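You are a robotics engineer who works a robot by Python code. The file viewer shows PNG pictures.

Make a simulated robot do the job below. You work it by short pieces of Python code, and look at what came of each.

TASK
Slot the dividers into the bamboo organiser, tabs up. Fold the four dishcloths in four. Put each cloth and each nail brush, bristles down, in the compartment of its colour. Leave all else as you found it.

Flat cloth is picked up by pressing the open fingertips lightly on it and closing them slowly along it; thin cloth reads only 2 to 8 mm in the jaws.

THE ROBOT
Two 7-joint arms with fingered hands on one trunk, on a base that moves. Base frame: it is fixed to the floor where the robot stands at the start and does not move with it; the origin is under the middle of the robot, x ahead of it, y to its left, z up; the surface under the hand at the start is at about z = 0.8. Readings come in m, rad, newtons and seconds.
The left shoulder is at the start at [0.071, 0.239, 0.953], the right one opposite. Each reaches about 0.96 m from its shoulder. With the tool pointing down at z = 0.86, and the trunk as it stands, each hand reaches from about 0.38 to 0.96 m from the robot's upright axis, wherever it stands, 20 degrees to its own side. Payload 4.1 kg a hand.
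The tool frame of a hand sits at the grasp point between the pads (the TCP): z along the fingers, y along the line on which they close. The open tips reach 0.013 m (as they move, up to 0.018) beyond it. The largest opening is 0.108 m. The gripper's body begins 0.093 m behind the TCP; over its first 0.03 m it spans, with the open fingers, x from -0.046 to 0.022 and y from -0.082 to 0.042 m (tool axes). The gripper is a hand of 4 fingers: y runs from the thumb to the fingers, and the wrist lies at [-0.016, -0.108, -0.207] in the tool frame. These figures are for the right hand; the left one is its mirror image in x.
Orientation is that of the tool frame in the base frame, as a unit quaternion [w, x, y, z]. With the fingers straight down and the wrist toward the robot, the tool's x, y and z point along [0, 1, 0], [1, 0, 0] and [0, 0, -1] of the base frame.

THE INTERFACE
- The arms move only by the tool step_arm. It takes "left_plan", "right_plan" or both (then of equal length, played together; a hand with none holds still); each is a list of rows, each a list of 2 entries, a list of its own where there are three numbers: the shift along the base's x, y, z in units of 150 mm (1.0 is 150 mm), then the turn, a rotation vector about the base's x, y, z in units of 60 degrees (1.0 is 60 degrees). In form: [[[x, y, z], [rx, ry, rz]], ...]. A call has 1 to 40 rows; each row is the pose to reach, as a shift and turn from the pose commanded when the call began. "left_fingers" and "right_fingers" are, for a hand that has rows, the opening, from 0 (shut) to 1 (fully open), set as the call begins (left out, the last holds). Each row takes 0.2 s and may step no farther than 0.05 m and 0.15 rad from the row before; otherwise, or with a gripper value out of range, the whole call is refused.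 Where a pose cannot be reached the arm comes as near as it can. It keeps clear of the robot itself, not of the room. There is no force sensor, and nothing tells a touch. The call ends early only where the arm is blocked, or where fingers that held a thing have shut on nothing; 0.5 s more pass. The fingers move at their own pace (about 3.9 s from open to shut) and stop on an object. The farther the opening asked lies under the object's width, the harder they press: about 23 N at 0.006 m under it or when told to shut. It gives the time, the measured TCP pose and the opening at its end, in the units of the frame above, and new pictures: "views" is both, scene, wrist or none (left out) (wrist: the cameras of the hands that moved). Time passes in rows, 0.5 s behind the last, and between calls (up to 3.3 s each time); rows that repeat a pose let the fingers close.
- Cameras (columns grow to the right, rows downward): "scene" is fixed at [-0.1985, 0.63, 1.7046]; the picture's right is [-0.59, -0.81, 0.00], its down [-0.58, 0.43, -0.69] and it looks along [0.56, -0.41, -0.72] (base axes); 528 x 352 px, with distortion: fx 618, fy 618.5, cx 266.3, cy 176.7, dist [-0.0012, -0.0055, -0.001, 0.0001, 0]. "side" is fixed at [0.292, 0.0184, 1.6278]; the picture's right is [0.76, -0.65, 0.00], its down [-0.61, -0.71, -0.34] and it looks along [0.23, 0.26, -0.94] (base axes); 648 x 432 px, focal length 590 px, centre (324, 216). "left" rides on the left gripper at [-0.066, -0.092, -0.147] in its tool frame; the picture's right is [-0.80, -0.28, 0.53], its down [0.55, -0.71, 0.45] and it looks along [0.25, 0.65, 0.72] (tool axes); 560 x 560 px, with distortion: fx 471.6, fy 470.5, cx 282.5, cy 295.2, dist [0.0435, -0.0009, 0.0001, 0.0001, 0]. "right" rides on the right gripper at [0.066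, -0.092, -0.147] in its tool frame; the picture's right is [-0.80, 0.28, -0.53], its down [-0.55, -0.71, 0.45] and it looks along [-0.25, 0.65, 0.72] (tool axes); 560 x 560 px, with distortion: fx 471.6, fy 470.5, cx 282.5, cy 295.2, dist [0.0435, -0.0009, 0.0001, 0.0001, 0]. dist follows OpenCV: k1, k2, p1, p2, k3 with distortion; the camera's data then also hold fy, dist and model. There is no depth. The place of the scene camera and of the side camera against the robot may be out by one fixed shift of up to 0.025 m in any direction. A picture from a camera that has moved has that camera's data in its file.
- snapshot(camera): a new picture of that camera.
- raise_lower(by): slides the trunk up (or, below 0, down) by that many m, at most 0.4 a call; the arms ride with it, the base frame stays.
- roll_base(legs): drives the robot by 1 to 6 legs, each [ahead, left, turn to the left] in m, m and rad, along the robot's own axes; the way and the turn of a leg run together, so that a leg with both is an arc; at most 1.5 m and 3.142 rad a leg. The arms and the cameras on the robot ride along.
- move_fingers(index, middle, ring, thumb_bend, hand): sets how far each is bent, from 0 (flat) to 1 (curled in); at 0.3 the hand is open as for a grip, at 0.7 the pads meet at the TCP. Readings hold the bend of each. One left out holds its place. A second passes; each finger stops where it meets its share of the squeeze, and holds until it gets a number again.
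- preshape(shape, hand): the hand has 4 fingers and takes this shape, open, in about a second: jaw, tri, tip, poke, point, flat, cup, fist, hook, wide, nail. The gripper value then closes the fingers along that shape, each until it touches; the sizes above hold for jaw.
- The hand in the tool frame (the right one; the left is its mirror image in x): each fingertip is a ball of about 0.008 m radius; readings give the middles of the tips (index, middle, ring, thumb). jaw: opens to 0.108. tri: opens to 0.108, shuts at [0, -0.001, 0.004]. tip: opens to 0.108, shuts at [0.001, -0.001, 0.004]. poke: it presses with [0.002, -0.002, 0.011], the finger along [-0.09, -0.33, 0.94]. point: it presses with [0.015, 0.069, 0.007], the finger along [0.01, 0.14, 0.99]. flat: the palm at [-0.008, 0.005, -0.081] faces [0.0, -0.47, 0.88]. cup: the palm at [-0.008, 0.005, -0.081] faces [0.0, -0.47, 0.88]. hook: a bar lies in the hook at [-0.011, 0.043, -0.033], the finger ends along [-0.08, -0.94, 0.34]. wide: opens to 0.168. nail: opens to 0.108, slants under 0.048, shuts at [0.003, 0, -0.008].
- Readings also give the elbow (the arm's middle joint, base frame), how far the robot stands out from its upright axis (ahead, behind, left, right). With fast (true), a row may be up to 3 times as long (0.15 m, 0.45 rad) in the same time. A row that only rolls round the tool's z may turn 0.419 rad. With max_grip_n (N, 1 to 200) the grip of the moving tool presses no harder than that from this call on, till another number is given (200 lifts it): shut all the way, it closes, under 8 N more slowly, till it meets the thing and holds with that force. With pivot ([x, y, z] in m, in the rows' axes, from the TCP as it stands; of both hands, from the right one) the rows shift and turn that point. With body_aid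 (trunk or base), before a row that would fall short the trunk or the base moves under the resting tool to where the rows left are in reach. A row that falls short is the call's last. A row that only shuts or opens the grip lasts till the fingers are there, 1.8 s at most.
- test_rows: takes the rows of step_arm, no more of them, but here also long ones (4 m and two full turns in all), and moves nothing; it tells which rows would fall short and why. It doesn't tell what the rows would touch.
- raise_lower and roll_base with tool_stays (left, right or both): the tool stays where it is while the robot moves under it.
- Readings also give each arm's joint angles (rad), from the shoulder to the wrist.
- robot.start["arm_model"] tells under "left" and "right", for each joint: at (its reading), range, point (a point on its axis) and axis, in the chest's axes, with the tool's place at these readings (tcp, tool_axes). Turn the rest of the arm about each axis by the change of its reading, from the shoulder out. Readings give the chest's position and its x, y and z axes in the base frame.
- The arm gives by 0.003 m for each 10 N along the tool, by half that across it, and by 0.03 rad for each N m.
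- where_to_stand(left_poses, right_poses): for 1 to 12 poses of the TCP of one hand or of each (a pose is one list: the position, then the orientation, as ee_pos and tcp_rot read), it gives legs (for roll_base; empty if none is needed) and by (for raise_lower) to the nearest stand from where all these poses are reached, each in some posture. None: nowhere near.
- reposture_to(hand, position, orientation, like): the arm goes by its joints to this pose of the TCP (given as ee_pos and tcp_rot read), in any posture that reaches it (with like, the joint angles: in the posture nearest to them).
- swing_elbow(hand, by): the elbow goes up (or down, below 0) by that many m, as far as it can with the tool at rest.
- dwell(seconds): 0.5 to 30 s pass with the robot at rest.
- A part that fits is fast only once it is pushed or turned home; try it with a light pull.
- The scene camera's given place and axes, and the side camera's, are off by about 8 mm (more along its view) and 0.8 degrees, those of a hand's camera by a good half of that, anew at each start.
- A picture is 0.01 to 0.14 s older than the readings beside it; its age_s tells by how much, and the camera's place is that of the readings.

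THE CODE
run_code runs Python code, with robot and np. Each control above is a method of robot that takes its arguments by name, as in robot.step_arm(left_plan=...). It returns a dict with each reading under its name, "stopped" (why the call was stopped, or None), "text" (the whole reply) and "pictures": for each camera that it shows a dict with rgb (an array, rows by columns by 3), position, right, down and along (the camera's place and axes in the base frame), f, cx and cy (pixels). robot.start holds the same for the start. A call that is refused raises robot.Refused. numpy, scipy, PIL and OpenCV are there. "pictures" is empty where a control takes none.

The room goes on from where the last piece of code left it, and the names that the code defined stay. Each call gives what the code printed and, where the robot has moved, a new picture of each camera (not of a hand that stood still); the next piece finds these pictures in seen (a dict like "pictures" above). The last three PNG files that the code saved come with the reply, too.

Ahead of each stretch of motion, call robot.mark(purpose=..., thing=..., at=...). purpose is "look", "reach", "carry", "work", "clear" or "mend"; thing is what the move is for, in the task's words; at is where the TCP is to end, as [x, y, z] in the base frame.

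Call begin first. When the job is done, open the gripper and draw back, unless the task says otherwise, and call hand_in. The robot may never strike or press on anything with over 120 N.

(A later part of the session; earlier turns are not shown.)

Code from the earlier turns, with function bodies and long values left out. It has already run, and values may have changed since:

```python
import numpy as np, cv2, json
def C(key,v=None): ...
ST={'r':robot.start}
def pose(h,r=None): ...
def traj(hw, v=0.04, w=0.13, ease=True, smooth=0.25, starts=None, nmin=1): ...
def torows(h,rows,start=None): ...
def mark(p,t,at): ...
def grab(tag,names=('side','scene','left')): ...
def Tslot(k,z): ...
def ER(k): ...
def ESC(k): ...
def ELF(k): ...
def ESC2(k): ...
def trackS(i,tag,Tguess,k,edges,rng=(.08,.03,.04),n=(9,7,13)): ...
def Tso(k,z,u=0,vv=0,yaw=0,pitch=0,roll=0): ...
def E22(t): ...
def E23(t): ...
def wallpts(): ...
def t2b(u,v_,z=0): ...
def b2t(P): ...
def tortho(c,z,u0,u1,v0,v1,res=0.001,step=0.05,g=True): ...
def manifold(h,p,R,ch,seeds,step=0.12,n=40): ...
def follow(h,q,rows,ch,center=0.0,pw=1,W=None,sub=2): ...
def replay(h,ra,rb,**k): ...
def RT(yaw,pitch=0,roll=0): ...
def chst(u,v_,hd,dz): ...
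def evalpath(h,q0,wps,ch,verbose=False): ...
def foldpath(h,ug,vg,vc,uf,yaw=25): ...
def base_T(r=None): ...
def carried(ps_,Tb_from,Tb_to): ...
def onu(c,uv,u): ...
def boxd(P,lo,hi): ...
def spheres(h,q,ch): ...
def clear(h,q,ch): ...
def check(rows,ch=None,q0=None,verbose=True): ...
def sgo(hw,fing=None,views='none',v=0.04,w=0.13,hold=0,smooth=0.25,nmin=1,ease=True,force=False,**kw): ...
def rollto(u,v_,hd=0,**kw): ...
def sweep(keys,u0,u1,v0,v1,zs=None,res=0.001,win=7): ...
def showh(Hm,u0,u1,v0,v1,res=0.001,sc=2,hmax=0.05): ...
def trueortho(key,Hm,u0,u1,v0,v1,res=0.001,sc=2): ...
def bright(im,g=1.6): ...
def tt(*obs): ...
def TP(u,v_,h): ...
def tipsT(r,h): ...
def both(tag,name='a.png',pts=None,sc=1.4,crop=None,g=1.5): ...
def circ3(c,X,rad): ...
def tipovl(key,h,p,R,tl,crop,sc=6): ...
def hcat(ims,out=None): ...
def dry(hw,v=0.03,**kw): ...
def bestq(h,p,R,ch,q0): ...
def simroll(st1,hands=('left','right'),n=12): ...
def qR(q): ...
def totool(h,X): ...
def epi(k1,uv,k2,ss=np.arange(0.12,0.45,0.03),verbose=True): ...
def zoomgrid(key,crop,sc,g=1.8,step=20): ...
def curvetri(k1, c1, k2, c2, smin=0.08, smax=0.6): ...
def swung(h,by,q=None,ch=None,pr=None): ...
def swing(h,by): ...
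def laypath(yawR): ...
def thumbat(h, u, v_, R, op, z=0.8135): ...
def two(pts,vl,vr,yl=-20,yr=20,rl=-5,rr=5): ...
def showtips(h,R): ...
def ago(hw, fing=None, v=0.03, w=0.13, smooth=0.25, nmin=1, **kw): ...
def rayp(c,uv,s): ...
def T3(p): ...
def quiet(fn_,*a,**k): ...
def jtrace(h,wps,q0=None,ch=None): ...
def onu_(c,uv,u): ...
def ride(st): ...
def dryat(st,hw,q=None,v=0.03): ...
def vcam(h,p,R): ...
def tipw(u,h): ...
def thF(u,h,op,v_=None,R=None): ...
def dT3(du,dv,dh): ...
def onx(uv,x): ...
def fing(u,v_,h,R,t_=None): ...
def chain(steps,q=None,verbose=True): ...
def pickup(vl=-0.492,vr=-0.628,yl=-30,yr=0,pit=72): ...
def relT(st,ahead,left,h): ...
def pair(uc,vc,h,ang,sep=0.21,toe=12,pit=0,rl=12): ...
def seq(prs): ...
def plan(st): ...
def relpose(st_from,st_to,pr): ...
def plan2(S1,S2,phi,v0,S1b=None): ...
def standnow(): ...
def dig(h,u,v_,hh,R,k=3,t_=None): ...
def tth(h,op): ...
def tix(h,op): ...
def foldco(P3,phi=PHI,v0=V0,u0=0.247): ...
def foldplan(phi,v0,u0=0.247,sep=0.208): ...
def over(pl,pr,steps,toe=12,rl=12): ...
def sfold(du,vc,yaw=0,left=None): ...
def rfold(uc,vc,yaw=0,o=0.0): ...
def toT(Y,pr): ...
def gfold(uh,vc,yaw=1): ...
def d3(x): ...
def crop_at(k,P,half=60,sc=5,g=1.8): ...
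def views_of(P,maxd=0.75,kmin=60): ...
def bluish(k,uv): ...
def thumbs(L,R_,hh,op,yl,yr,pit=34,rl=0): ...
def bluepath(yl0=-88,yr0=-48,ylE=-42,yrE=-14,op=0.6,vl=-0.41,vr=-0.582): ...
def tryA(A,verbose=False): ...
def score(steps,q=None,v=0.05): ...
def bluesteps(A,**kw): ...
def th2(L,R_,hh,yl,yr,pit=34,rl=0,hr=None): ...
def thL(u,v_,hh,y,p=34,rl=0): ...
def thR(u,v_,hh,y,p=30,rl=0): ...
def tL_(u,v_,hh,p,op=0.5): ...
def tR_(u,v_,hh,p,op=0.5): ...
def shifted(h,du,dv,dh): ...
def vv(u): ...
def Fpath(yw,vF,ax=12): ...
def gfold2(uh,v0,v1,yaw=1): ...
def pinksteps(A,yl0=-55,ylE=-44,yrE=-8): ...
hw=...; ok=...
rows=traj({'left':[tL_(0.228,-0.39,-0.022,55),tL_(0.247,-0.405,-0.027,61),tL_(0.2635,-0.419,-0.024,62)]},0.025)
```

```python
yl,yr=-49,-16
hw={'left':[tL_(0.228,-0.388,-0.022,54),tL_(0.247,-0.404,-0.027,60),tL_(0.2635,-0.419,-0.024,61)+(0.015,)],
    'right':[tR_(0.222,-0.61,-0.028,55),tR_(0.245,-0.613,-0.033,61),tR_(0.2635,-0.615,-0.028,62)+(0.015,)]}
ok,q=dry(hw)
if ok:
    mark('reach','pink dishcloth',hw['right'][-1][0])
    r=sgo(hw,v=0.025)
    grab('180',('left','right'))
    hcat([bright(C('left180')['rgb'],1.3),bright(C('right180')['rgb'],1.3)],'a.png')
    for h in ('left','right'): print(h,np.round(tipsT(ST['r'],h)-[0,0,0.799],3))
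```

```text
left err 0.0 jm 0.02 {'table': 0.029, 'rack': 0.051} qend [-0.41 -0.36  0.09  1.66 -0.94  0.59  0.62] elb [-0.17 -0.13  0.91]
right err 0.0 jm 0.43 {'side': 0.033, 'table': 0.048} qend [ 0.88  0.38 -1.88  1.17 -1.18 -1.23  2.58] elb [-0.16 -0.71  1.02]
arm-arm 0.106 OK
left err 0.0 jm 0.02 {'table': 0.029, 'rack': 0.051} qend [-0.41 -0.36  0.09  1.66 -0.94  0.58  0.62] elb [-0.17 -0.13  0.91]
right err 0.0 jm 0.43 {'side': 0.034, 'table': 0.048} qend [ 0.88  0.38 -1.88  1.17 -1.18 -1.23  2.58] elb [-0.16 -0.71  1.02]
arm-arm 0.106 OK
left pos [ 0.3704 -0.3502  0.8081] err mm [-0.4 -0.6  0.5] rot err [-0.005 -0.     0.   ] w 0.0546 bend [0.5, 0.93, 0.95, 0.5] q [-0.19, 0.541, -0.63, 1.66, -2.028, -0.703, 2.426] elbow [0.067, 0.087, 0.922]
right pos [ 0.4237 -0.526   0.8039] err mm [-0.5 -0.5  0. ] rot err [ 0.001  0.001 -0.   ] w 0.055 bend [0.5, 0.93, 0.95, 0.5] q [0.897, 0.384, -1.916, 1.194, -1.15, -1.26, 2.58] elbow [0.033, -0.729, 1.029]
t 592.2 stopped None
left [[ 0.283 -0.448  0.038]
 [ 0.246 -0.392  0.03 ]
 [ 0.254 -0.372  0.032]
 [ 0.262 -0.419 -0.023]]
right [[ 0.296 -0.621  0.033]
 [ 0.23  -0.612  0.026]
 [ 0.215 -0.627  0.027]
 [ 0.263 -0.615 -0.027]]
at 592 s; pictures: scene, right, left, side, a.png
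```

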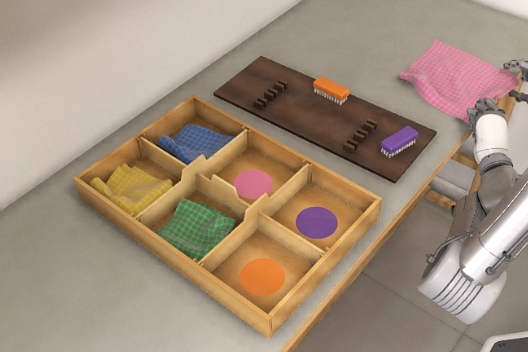

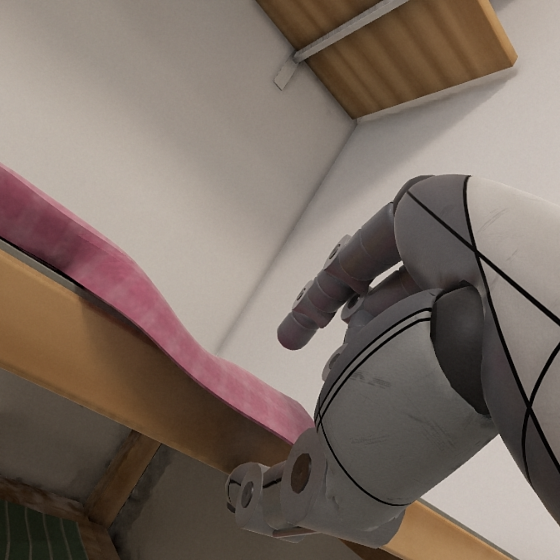

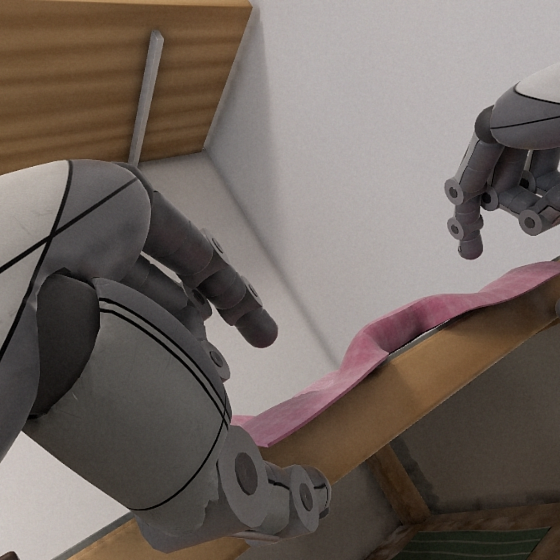

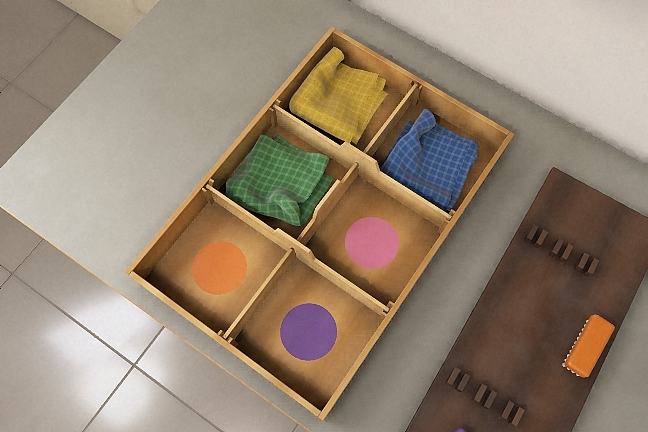

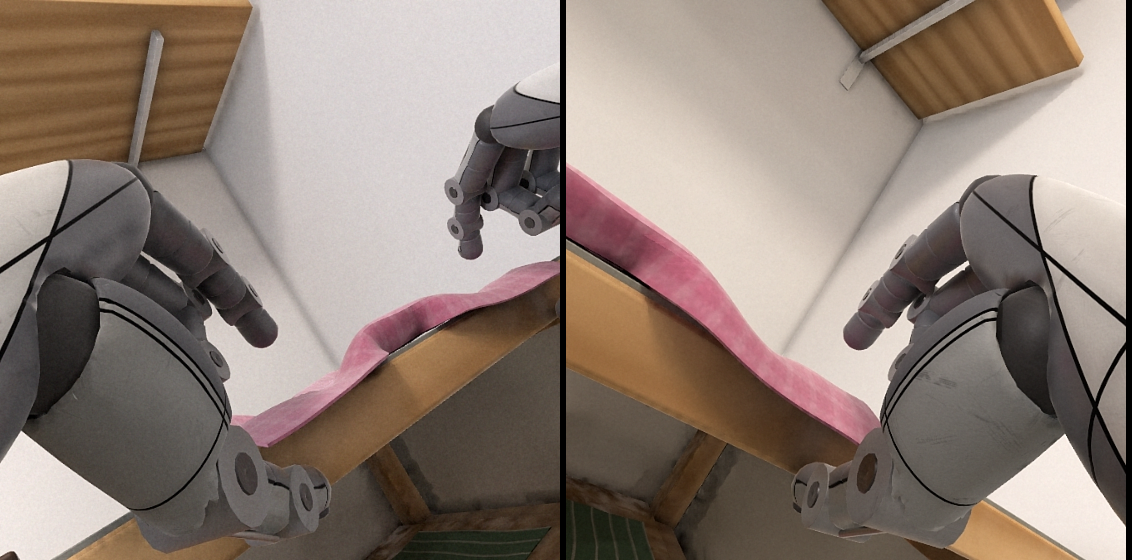

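```python
c1={'left':[dig('left',0.2815,-0.436,0.0102,RT(yl+1,36,0),t_=tix('left',0.1))],'right':[dig('right',0.287,-0.622,0.0102,RT(yr,36,0),t_=tix('right',0.1))]}
c2={'left':[dig('left',0.275,-0.431,0.0102,RT(yl+1,36,0),t_=tix('left',0.02))],'right':[dig('right',0.278,-0.619,0.0102,RT(yr,36,0),t_=tix('right',0.02))]}
ok,q=dry({h:c1[h]+c2[h] for h in c1})
if ok:
    mark('reach','pink dishcloth',c2['right'][-1][0])
    r=sgo(c1,fing={'left':0.1,'right':0.1},nmin=9,max_grip_n=10)
    r=sgo(c2,fing={'left':0,'right':0},nmin=4,hold=1,max_grip_n=10)
    grab('181',('left','right'))
    hcat([bright(C('left181')['rgb'],1.3),bright(C('right181')['rgb'],1.3)],'a.png')
    for h in ('left','right'): print(h,np.round(tipsT(ST['r'],h)-[0,0,0.799],3))
```

```text
left err 0.0 jm 0.56 {'table': 0.03, 'rack': 0.045} qend [-0.28  0.41 -0.58  1.96 -0.92 -0.54  1.2 ] elb [0.03 0.06 0.91]
right err 0.0 jm 0.44 {'side': 0.046, 'table': 0.049} qend [ 1.    0.52 -1.85  1.54 -0.66 -0.97  2.18] elb [-0.16 -0.76  1.08]
arm-arm 0.105 OK
left err 0.0 jm 0.57 {'table': 0.03, 'rack': 0.044} qend [-0.26  0.42 -0.58  1.94 -0.92 -0.54  1.22] elb [0.04 0.06 0.91]
right err 0.0 jm 0.43 {'side': 0.049, 'table': 0.048} qend [ 0.99  0.51 -1.84  1.51 -0.66 -0.95  2.19] elb [-0.16 -0.75  1.08]
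arm-arm 0.104 OK
left pos [ 0.3705 -0.3444  0.8059] err mm [-1. -1.  1.] rot err [-0.002 -0.001  0.002] w 0.0066 bend [0.69, 0.98, 0.99, 0.67] q [-0.274, 0.401, -0.576, 1.95, -0.918, -0.536, 1.197] elbow [0.014, 0.06, 0.906]
right pos [ 0.4204 -0.53    0.8052] err mm [-1.2 -1.1  0.3] rot err [0.    0.003 0.   ] w 0.0109 bend [0.65, 0.93, 0.95, 0.66] q [1.035, 0.51, -1.897, 1.532, -0.644, -0.984, 2.227] elbow [0.044, -0.771, 1.089]
t 594.4 stopped None
left err 0.0 jm 0.56 {'table': 0.044, 'rack': 0.044} qend [-0.28  0.41 -0.58  1.96 -0.91 -0.54  1.2 ] elb [0.03 0.06 0.91]
right err 0.0 jm 0.67 {'side': 0.045, 'table': 0.055} qend [ 1.01  0.51 -1.88  1.54 -0.65 -0.98  2.2 ] elb [-0.16 -0.76  1.08]
arm-arm 0.105 OK
left pos [ 0.366  -0.3428  0.8084] err mm [-0.8 -0.7  1. ] rot err [-0.002 -0.001  0.002] w 0.0008 bend [0.69, 0.99, 1.0, 0.69] q [-0.284, 0.403, -0.579, 1.965, -0.922, -0.541, 1.192] elbow [0.011, 0.062, 0.907]
right pos [ 0.4151 -0.5291  0.8088] err mm [-0.5 -0.7  1.4] rot err [-0.001  0.001 -0.002] w 0.0 bend [0.66, 0.99, 1.0, 0.7] q [1.031, 0.52, -1.895, 1.559, -0.648, -0.997, 2.217] elbow [0.042, -0.774, 1.089]
t 596.5 stopped None
left [[ 0.273 -0.432  0.009]
 [ 0.249 -0.389  0.058]
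 [ 0.258 -0.373  0.062]
 [ 0.262 -0.421  0.001]]
right [[ 0.277 -0.619  0.01 ]
 [ 0.228 -0.615  0.057]
 [ 0.217 -0.63   0.061]
 [ 0.266 -0.615  0.004]]
at 596 s; pictures: scene, right, left, side, a.png
```

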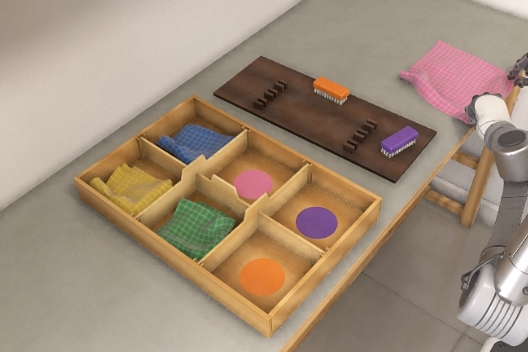

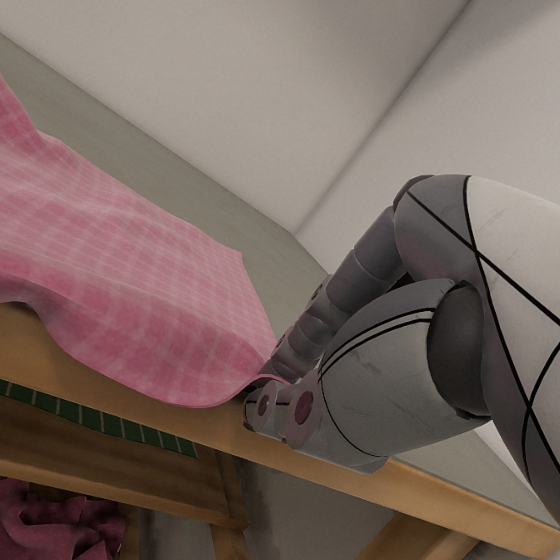

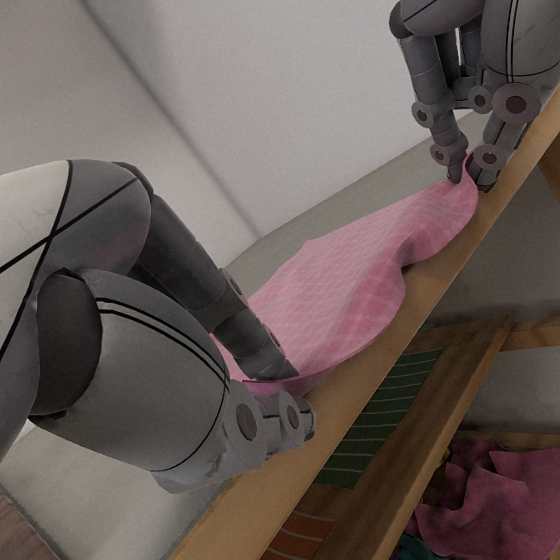

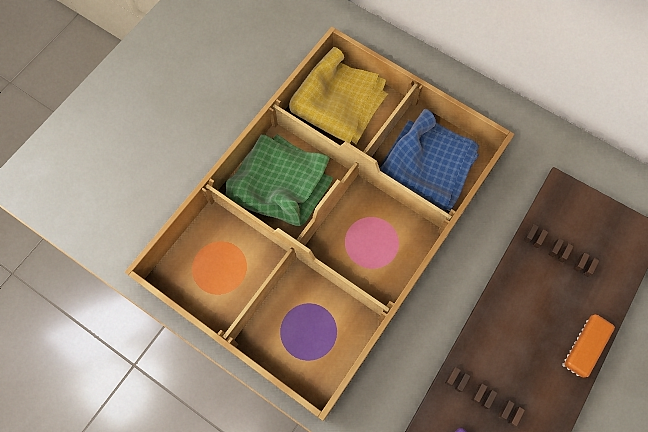

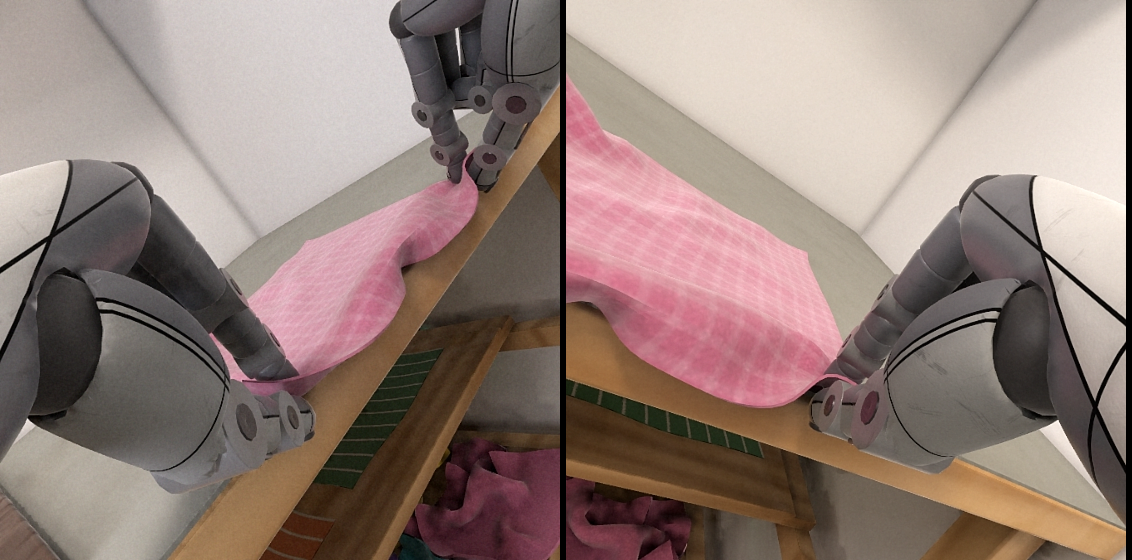

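```python
S2=(-0.09,-0.07,-60,0.3)
Pf=foldplan(12,-0.47,sep=0.205)
l1=((TP(0.285,-0.424,0.07),RT(-46,30,-3)),(TP(0.272,-0.612,0.07),RT(-15,30,3)))
l2=((TP(0.35,-0.405,0.18),RT(-56,16,-8)),(TP(0.275,-0.587,0.18),RT(-28,16,8)))
top=tuple(relpose(S2,standnow(),x) for x in Pf(0.09,0.29))
de=-0.004
back=[Pf(0.11,0.255,0,de),Pf(0.07,0.225,4,de),Pf(0.01,0.178,8,de),Pf(-0.04,0.135,8,de),Pf(-0.075,0.11,4,de)]
ok,q=chain([(standnow(),seq([l1,l2,top])),(S2,seq(back))])
print(ok,[T3(x[0]) for x in top],[T3(x[0]) for x in back[-1]])
```

```text
(-0.21496937703075614, -0.2222785795775396, -43.40464704176727, 0.3045000000000001) left err 0.0 jm 0.12 {'shelf': 0.027, 'table': 0.06, 'org': 0.047, 'rack': 0.05} qend [ 0.9   1.13 -0.63  1.84  1.46 -1.17  0.35] elb [ 0.39 -0.04  1.21]
     right err 0.0 jm 0.45 {'side': 0.019, 'table': 0.072} qend [ 1.65  0.61 -1.53  2.03  0.94 -1.36  2.07] elb [-0.09 -0.76  1.34]
     arm-arm 0.105 OK
(-0.09, -0.07, -60, 0.3) left err 0.0 jm 0.31 {'shelf': 0.033} qend [ 0.21  1.33 -0.56  2.2   1.13 -0.69  0.37] elb [0.51 0.11 1.16]
     right err 0.0 jm 0.32 {} qend [ 1.36  0.27 -1.8   2.16  0.46 -1.68  2.49] elb [-0.05 -0.58  1.18]
     arm-arm 0.121 OK
True [array([ 0.461, -0.482,  0.295]), array([ 0.281, -0.58 ,  0.295])] [array([ 0.445, -0.351,  0.11 ]), array([ 0.245, -0.394,  0.11 ])]
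at 596 s; pictures: none, as the robot has not moved
```

```python
mark('work','pink dishcloth',top[1][0])
r=sgo(seq([l1,l2,top]),v=0.028)
grab('182',('left','right','scene'))
hcat([bright(C('left182')['rgb'],1.3),bright(C('right182')['rgb'],1.3)],'a.png')
```

```text
left err 0.0 jm 0.11 {'shelf': 0.027, 'table': 0.055, 'org': 0.053, 'rack': 0.049} qend [ 0.91  1.16 -0.64  1.85  1.47 -1.15  0.34] elb [ 0.38 -0.04  1.21]
right err 0.0 jm 0.45 {'side': 0.014, 'table': 0.066} qend [ 1.64  0.6  -1.5   2.03  0.93 -1.38  2.07] elb [-0.09 -0.77  1.33]
arm-arm 0.105 OK
left pos [ 0.5673 -0.35    1.094 ] err mm [-0.2 -0.2  0.5] rot err [-0.003 -0.002  0.005] w 0.0 bend [0.67, 0.99, 1.0, 0.7] q [0.878, 1.141, -0.592, 1.876, 1.442, -1.187, 0.361] elbow [0.381, 0.056, 1.202]
right pos [ 0.4177 -0.4915  1.094 ] err mm [-0.5 -1.3  0.5] rot err [ 0.004 -0.001  0.005] w 0.0 bend [0.66, 0.99, 1.0, 0.7] q [1.695, 0.627, -1.562, 2.061, 0.944, -1.333, 2.115] elbow [0.107, -0.763, 1.353]
t 600.7 stopped None
at 601 s; pictures: scene, right, left, side, a.png
```

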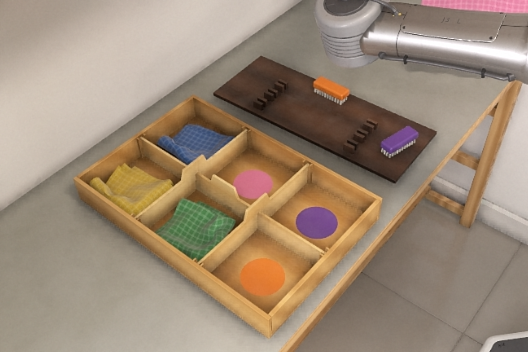

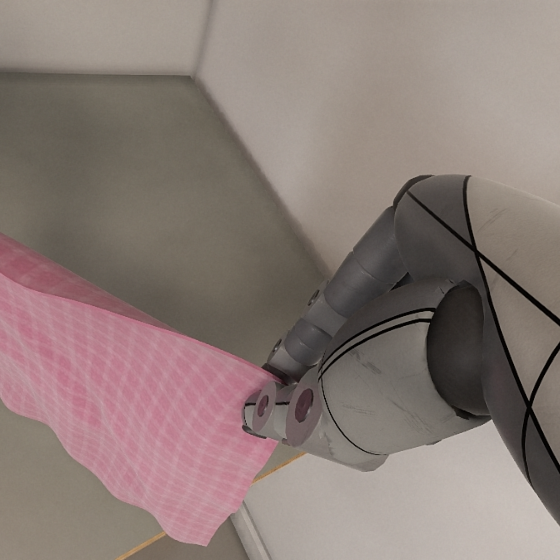

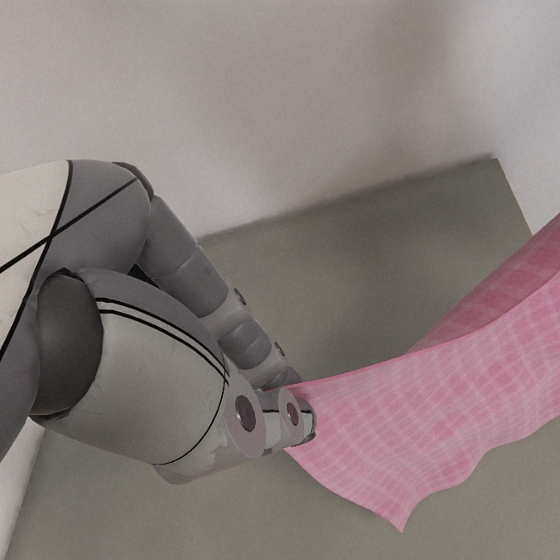

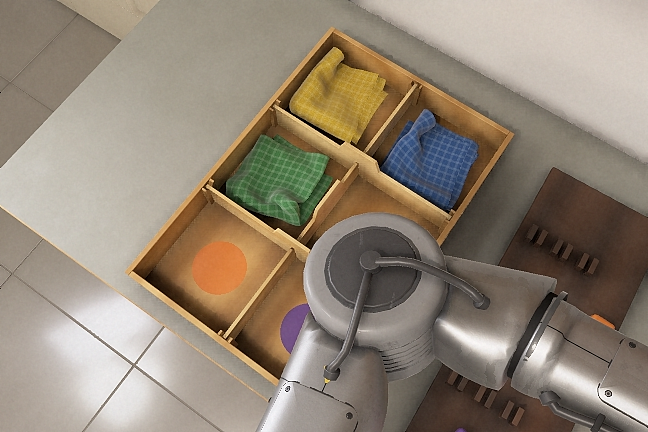

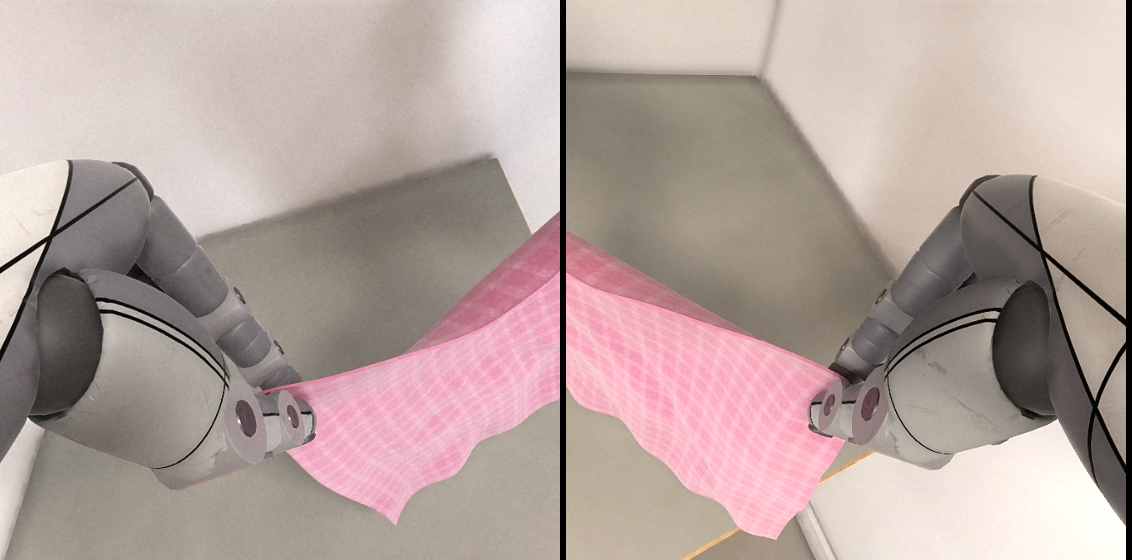

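```python
s0=np.array(standnow()); s1=np.array([-0.09,-0.07,-60,s0[3]])
for t in np.linspace(0,1,6):
    ch,q0=ride(tuple(s0+(s1-s0)*t))
    print(round(t,1),{h:{k:round(float(x),3) for k,x in clear(h,np.array(ST['r'][h+'_joint angles']),ch).items() if x<0.08} for h in ('left','right')})
```

```text
0.0 {'left': {'shelf': 0.024}, 'right': {'side': 0.044}}
0.2 {'left': {'shelf': 0.018}, 'right': {'side': 0.068}}
0.4 {'left': {'shelf': 0.015}, 'right': {}}
0.6 {'left': {'shelf': 0.014}, 'right': {}}
0.8 {'left': {'shelf': 0.014}, 'right': {}}
1.0 {'left': {'shelf': 0.014}, 'right': {}}
at 601 s; pictures: none, as the robot has not moved
```

```python
mark('work','pink dishcloth',Pf(0.09,0.29)[1][0])
r=rollto(-0.09,-0.07,-60)
grab('183',('left','right','scene'))
hcat([zoomgrid('left183',(200,280,560,560),2,1.3),zoomgrid('right183',(0,280,360,560),2,1.3)],'a.png')
print([T3(pose(h)[0]) for h in ('left','right')],[T3(x[0]) for x in Pf(0.09,0.29)])
```

```text
base [-0.0867 -0.0718  0.    ] -59.848535762021896 None [0.73, 0.29, 0.63, 0.38] L [ 0.484  -0.5097  1.094 ] R [ 0.2826 -0.5527  1.0936]
[array([ 0.484, -0.51 ,  0.295]), array([ 0.283, -0.553,  0.295])] [array([ 0.483, -0.512,  0.29 ]), array([ 0.283, -0.554,  0.29 ])]
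at 604 s; pictures: scene, right, left, side, a.png
```

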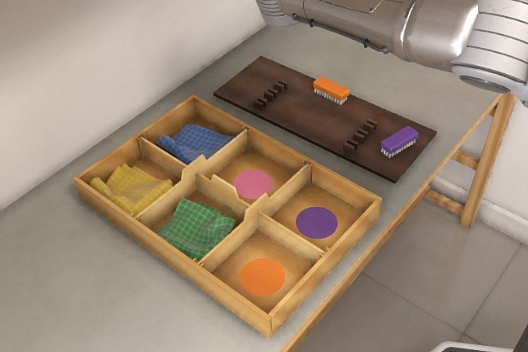

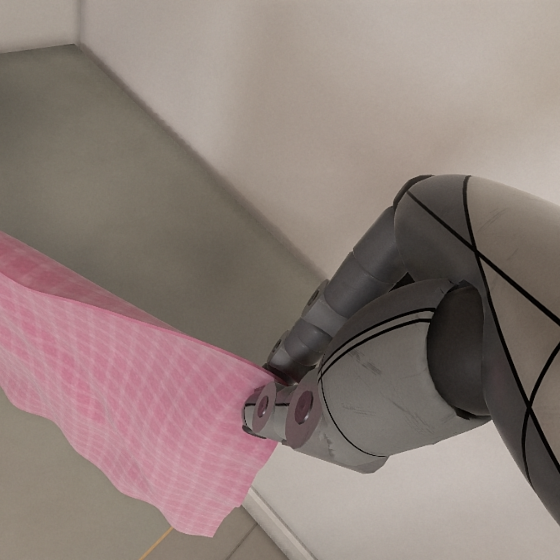

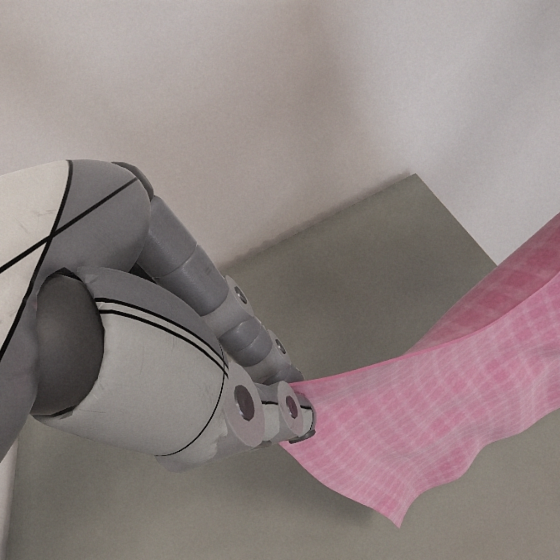

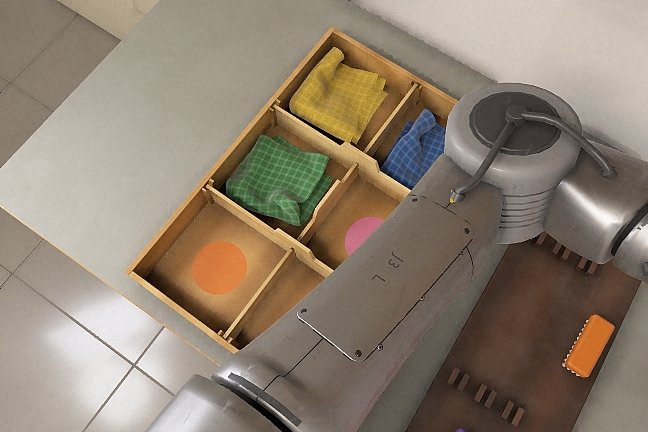

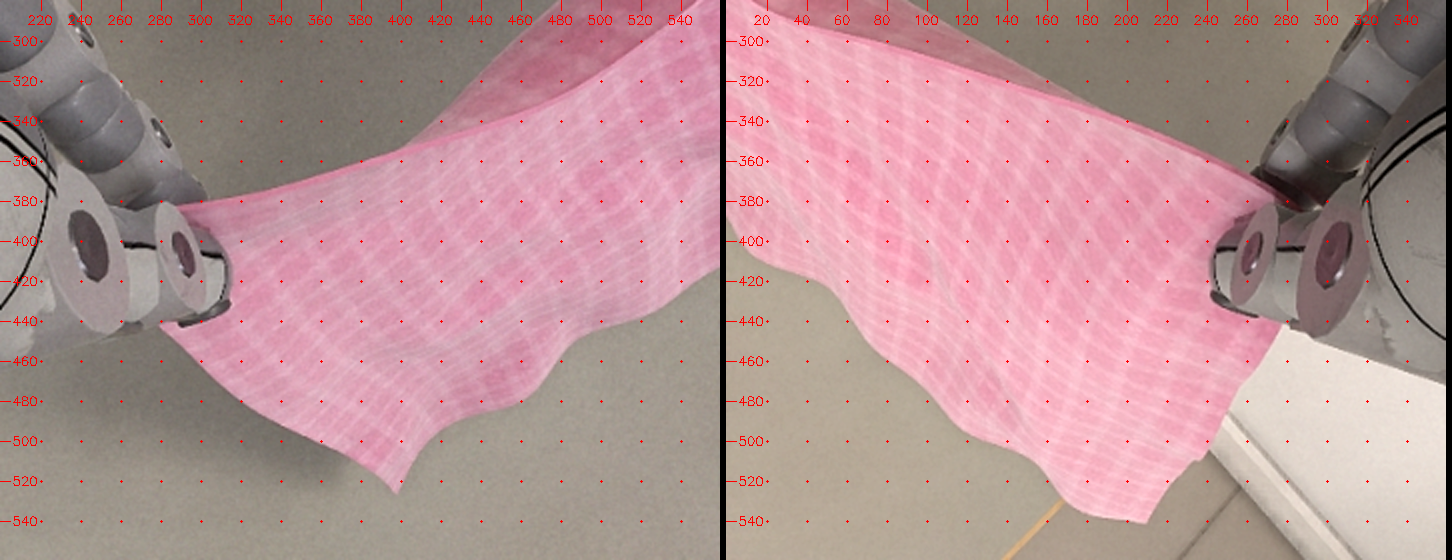

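```python
a=tt(('left183',(398,526)),('right183',(12,408)))
b=tt(('right183',(210,541)),('left183',(560,412)))
X=curvetri('left183',[(398,526),(420,493),(460,481),(490,447),(530,432)],'right183',[(0,390),(12,408),(45,420),(70,452),(120,495),(150,508),(175,535),(210,541)],0.25,0.55)
X=curvetri('right183',[(210,541),(175,535),(150,508),(120,495),(70,452),(45,420)],'left183',[(398,526),(420,493),(460,481),(490,447),(530,432),(560,412)],0.25,0.55)
```

```text
[ 0.4954 -0.5424 -0.1245] [array([0.8, 1.2]), array([ 1., -1.])]
[ 0.2221 -0.6544 -0.3361] [array([-4. ,  5.2]), array([-4.3, -5.1])]
(398, 526) [ 0.493 -0.536 -0.086] res 1.1 toolL [0.087 0.025 0.371]
(420, 493) [ 0.458 -0.555 -0.083] res 7.4 toolL [0.053 0.044 0.376]
(460, 481) [ 0.425 -0.518  0.051] res 0.1 toolL [-0.008  0.007  0.251]
(490, 447) [ 0.396 -0.523  0.08 ] res 1.0 toolL [-0.041  0.012  0.228]
(530, 432) [ 0.367 -0.522  0.082] res 0.1 toolL [-0.07   0.011  0.233]
(210, 541) [ 0.24  -0.595 -0.073] res 58.9 toolL [-0.163  0.083  0.41 ]
(175, 535) [ 0.269 -0.575 -0.078] res 27.7 toolL [-0.133  0.063  0.41 ]
(150, 508) [ 0.306 -0.573 -0.078] res 3.1 toolL [-0.097  0.061  0.402]
(120, 495) [ 0.325 -0.54   0.02 ] res 4.3 toolL [-0.099  0.029  0.302]
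(70, 452) [ 0.359 -0.517  0.106] res 0.0 toolL [-0.083  0.007  0.211]
(45, 420) [ 0.398 -0.524  0.073] res 0.1 toolL [-0.038  0.013  0.235]
at 604 s; pictures: none, as the robot has not moved
```

```python
mark('work','pink dishcloth',back[-1][1][0])
r=sgo(seq(back),v=0.028)
grab('184',('left','right','scene'))
hcat([tortho(C('left184'),0.801,0.2,0.6,-0.7,-0.3,res=0.0006),tortho(C('right184'),0.801,0.2,0.6,-0.7,-0.3,res=0.0006)],'a.png')
```

```text
left err 0.0 jm 0.31 {'shelf': 0.028} qend [ 0.17  1.3  -0.52  2.2   1.12 -0.71  0.35] elb [0.5  0.11 1.15]
right err 0.0 jm 0.33 {} qend [ 1.38  0.26 -1.83  2.16  0.47 -1.68  2.52] elb [-0.04 -0.58  1.19]
arm-arm 0.121 OK
left pos [ 0.5195 -0.2273  0.9093] err mm [ 0.  -0.   0.3] rot err [-0.002 -0.001  0.   ] w 0.0 bend [0.68, 0.99, 1.0, 0.7] q [0.168, 1.302, -0.511, 2.213, 1.117, -0.719, 0.36] elbow [0.455, 0.236, 1.149]
right pos [ 0.3365 -0.3188  0.9094] err mm [0.3 0.4 0.4] rot err [-0.007 -0.003  0.001] w 0.0 bend [0.66, 0.99, 1.0, 0.7] q [1.408, 0.262, -1.847, 2.173, 0.475, -1.672, 2.548] elbow [0.109, -0.57, 1.195]
t 607.3 stopped None
at 607 s; pictures: scene, right, left, side, a.png
```

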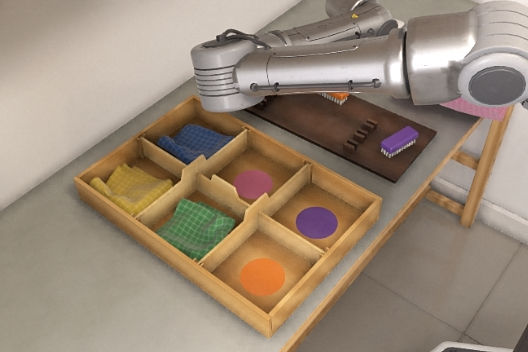

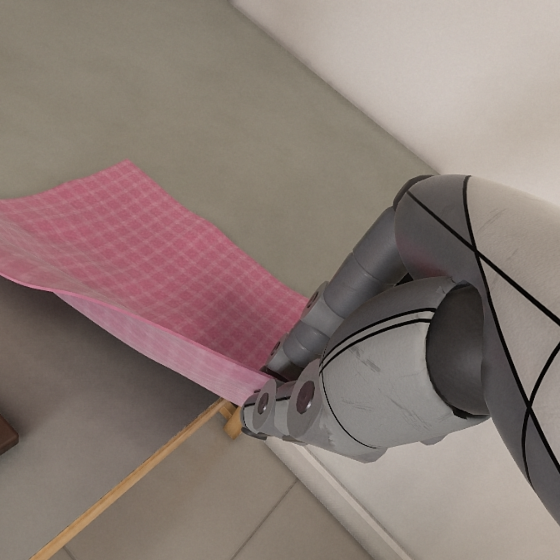

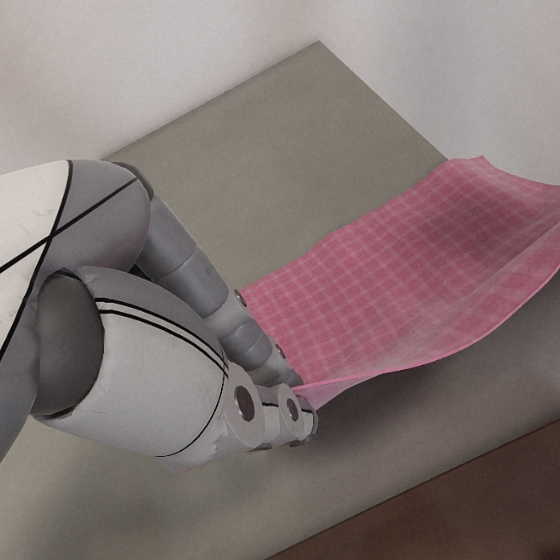

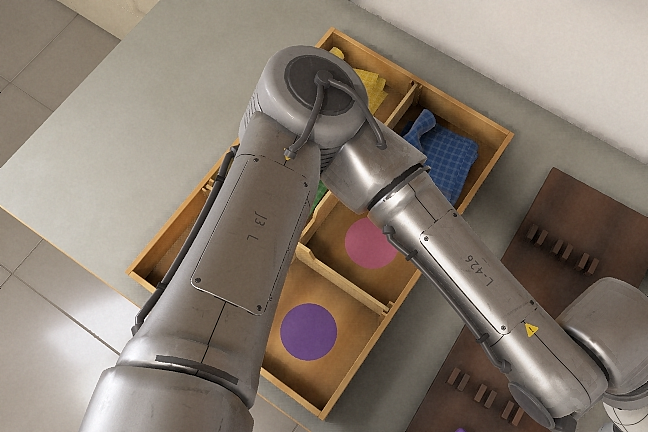

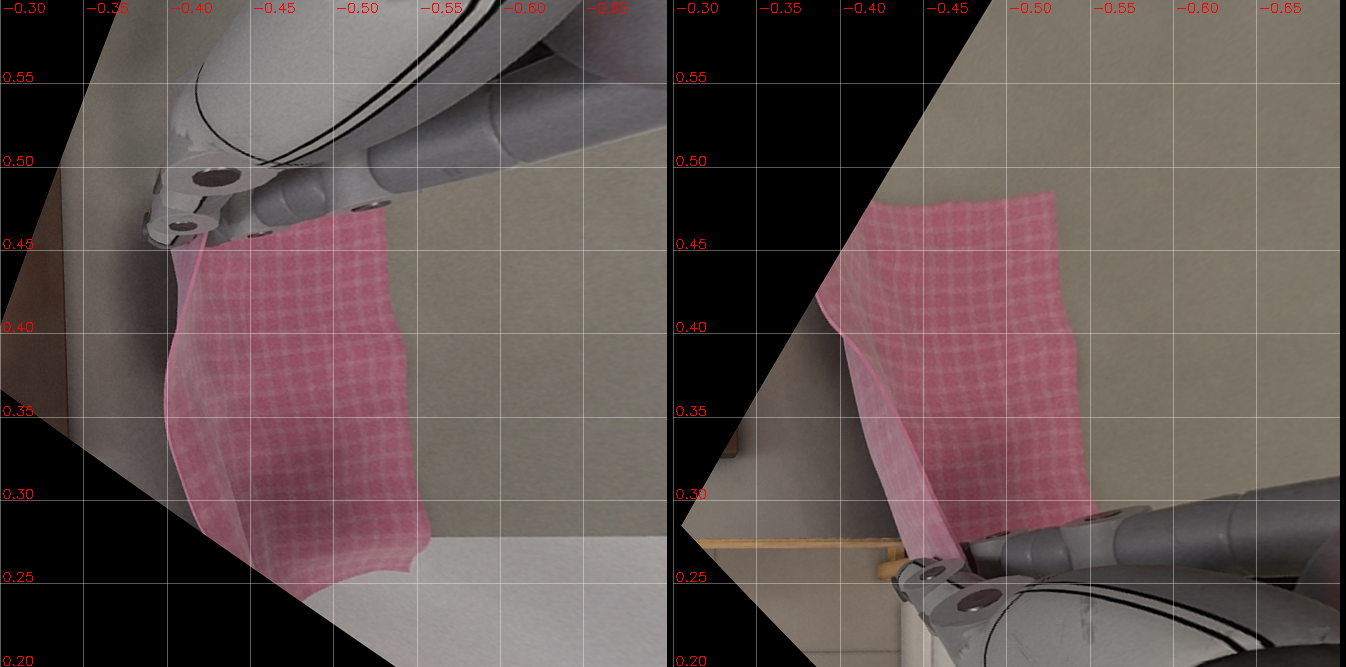

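```python
pl=(0.4633,-0.5098); pr=(0.2603,-0.538)
hw=over(pl,pr,[(-0.10,0.112,-4),(-0.058,0.097,-12),(-0.022,0.062,-20),(-0.002,0.028,-24)])
ok,q=dry(hw)
if ok:
    mark('work','pink dishcloth',hw['right'][-1][0])
    r=sgo(hw,v=0.025)
    grab('185',('left','right','scene'))
    hcat([bright(C('left185')['rgb'],1.3),bright(C('right185')['rgb'],1.3)],'a.png')
```

```text
left err 0.0 jm 0.33 {'table': 0.063} qend [ 0.84  0.78 -0.92  1.42  1.29 -1.25  0.16] elb [ 0.48 -0.16  1.1 ]
right err 0.0 jm 0.36 {'table': 0.067} qend [ 1.29  0.45 -1.68  1.69  0.97 -1.05  2.  ] elb [-0.11 -0.61  1.18]
arm-arm 0.091 OK
left err 0.0 jm 0.33 {'table': 0.063} qend [ 0.84  0.78 -0.92  1.42  1.29 -1.25  0.16] elb [ 0.48 -0.16  1.1 ]
right err 0.0 jm 0.35 {'table': 0.067} qend [ 1.28  0.45 -1.67  1.69  0.97 -1.06  1.99] elb [-0.11 -0.61  1.17]
arm-arm 0.091 OK
left pos [ 0.5762 -0.374   0.8274] err mm [-0.2  0.3  0.4] rot err [ 0.001  0.001 -0.002] w 0.0 bend [0.69, 1.0, 1.0, 0.7] q [0.833, 0.791, -0.908, 1.44, 1.281, -1.255, 0.171] elbow [0.505, -0.025, 1.102]
right pos [ 0.3874 -0.4513  0.8277] err mm [0.3 1.6 0.7] rot err [-0.003 -0.002 -0.001] w 0.0 bend [0.68, 1.0, 1.0, 0.7] q [1.3, 0.456, -1.693, 1.714, 0.96, -1.051, 2.021] elbow [0.045, -0.623, 1.181]
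t 609.9 stopped None
at 610 s; pictures: scene, right, left, side, a.png
```

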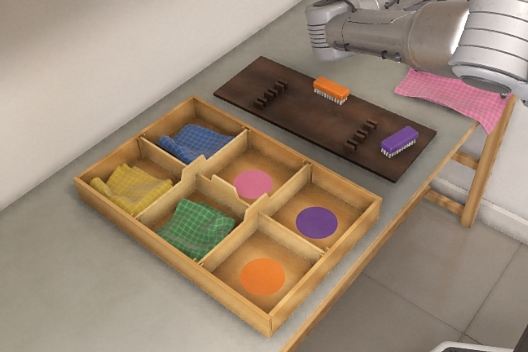

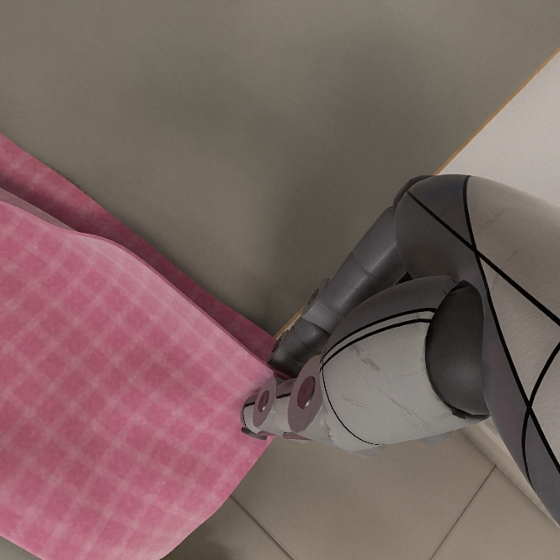

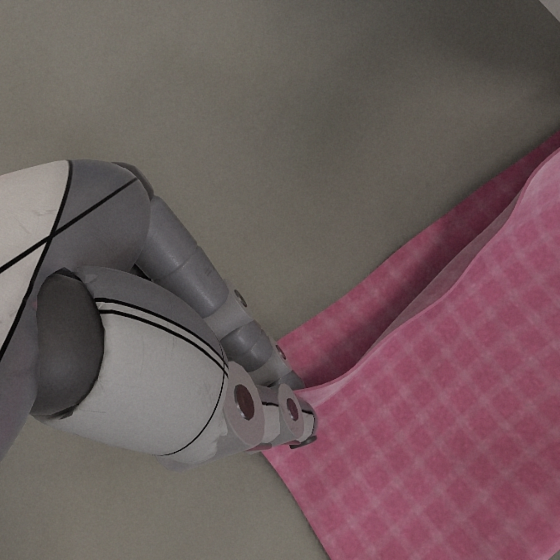

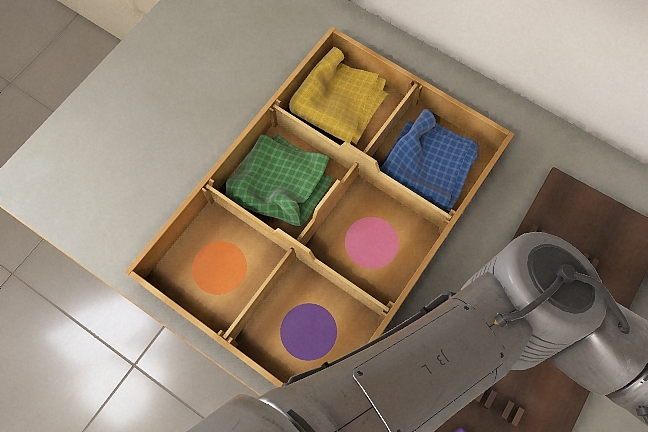

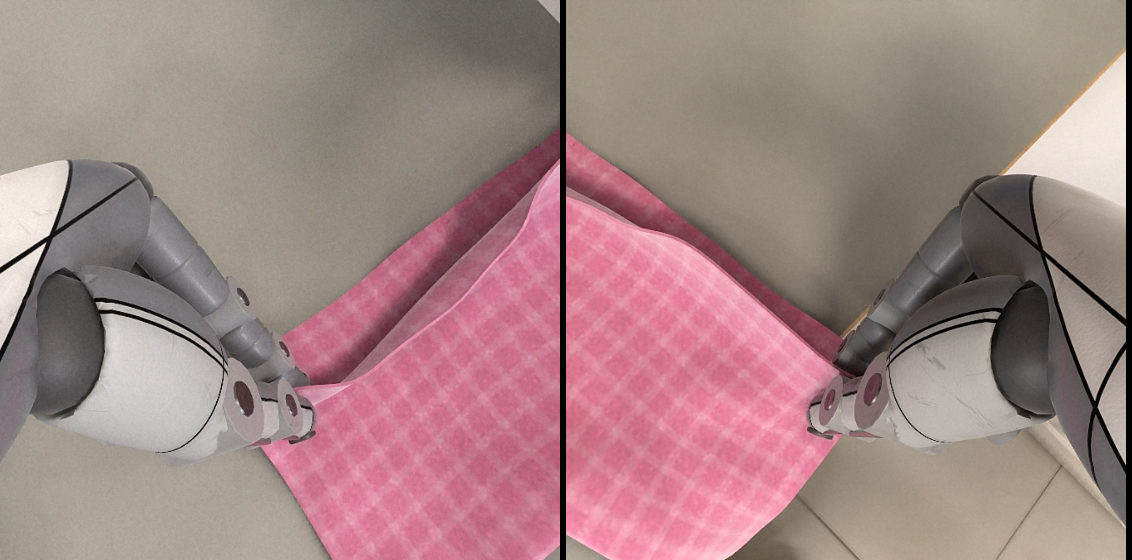

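```python
rel={h:[shifted(h,0,0,0.008)] for h in ('left','right')}
sw=over(pl,pr,[(0.016,0.032,-22),(0.022,0.06,-12),(0,0.085,0)])
mark('clear','pink dishcloth',sw['right'][-1][0])
r=sgo(rel,fing={'left':0.17,'right':0.17},nmin=4)
r=sgo(sw,v=0.02)
grab('186',('left','right','scene'))
hcat([tortho(C('left186'),0.804,0.2,0.6,-0.7,-0.3,res=0.0006),tortho(C('right186'),0.804,0.2,0.6,-0.7,-0.3,res=0.0006)],'a.png')
```

```text
left err 0.0 jm 0.75 {'table': 0.064} qend [ 0.84  0.79 -0.91  1.44  1.29 -1.26  0.17] elb [ 0.48 -0.16  1.1 ]
right err 0.0 jm 0.8 {'table': 0.068} qend [ 1.31  0.46 -1.68  1.71  0.98 -1.06  2.  ] elb [-0.11 -0.62  1.18]
arm-arm 0.091 OK
left pos [ 0.5763 -0.3745  0.8345] err mm [-0.1 -0.2 -0.5] rot err [ 0.001 -0.001 -0.003] w 0.0195 bend [0.63, 0.93, 0.95, 0.64] q [0.838, 0.798, -0.902, 1.454, 1.283, -1.265, 0.18] elbow [0.506, -0.024, 1.105]
right pos [ 0.3873 -0.452   0.8353] err mm [0.2 0.9 0.3] rot err [-0.005 -0.003 -0.001] w 0.0179 bend [0.62, 0.93, 0.95, 0.63] q [1.309, 0.464, -1.686, 1.728, 0.967, -1.063, 2.021] elbow [0.044, -0.624, 1.186]
t 611.7 stopped None
left err 0.0 jm 0.75 {'table': 0.07} qend [ 0.63  0.95 -0.72  1.74  1.23 -0.93  0.16] elb [ 0.5  -0.06  1.09]
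right err 0.0 jm 0.59 {'table': 0.074} qend [ 1.33  0.46 -1.76  1.92  0.5  -1.34  2.3 ] elb [-0.11 -0.62  1.19]
arm-arm 0.092 OK
left pos [ 0.5764 -0.376   0.8839] err mm [-0.7  0.1 -0.1] rot err [-0.001 -0.     0.001] w 0.0191 bend [0.63, 0.93, 0.95, 0.64] q [0.621, 0.951, -0.712, 1.754, 1.218, -0.941, 0.169] elbow [0.499, 0.069, 1.093]
right pos [ 0.3881 -0.4546  0.8845] err mm [0.3 0.1 0.5] rot err [ 0.002  0.    -0.001] w 0.0179 bend [0.62, 0.93, 0.95, 0.63] q [1.347, 0.471, -1.778, 1.936, 0.508, -1.332, 2.318] elbow [0.047, -0.626, 1.198]
t 613.4 stopped None
at 613 s; pictures: scene, right, left, side, a.png
```

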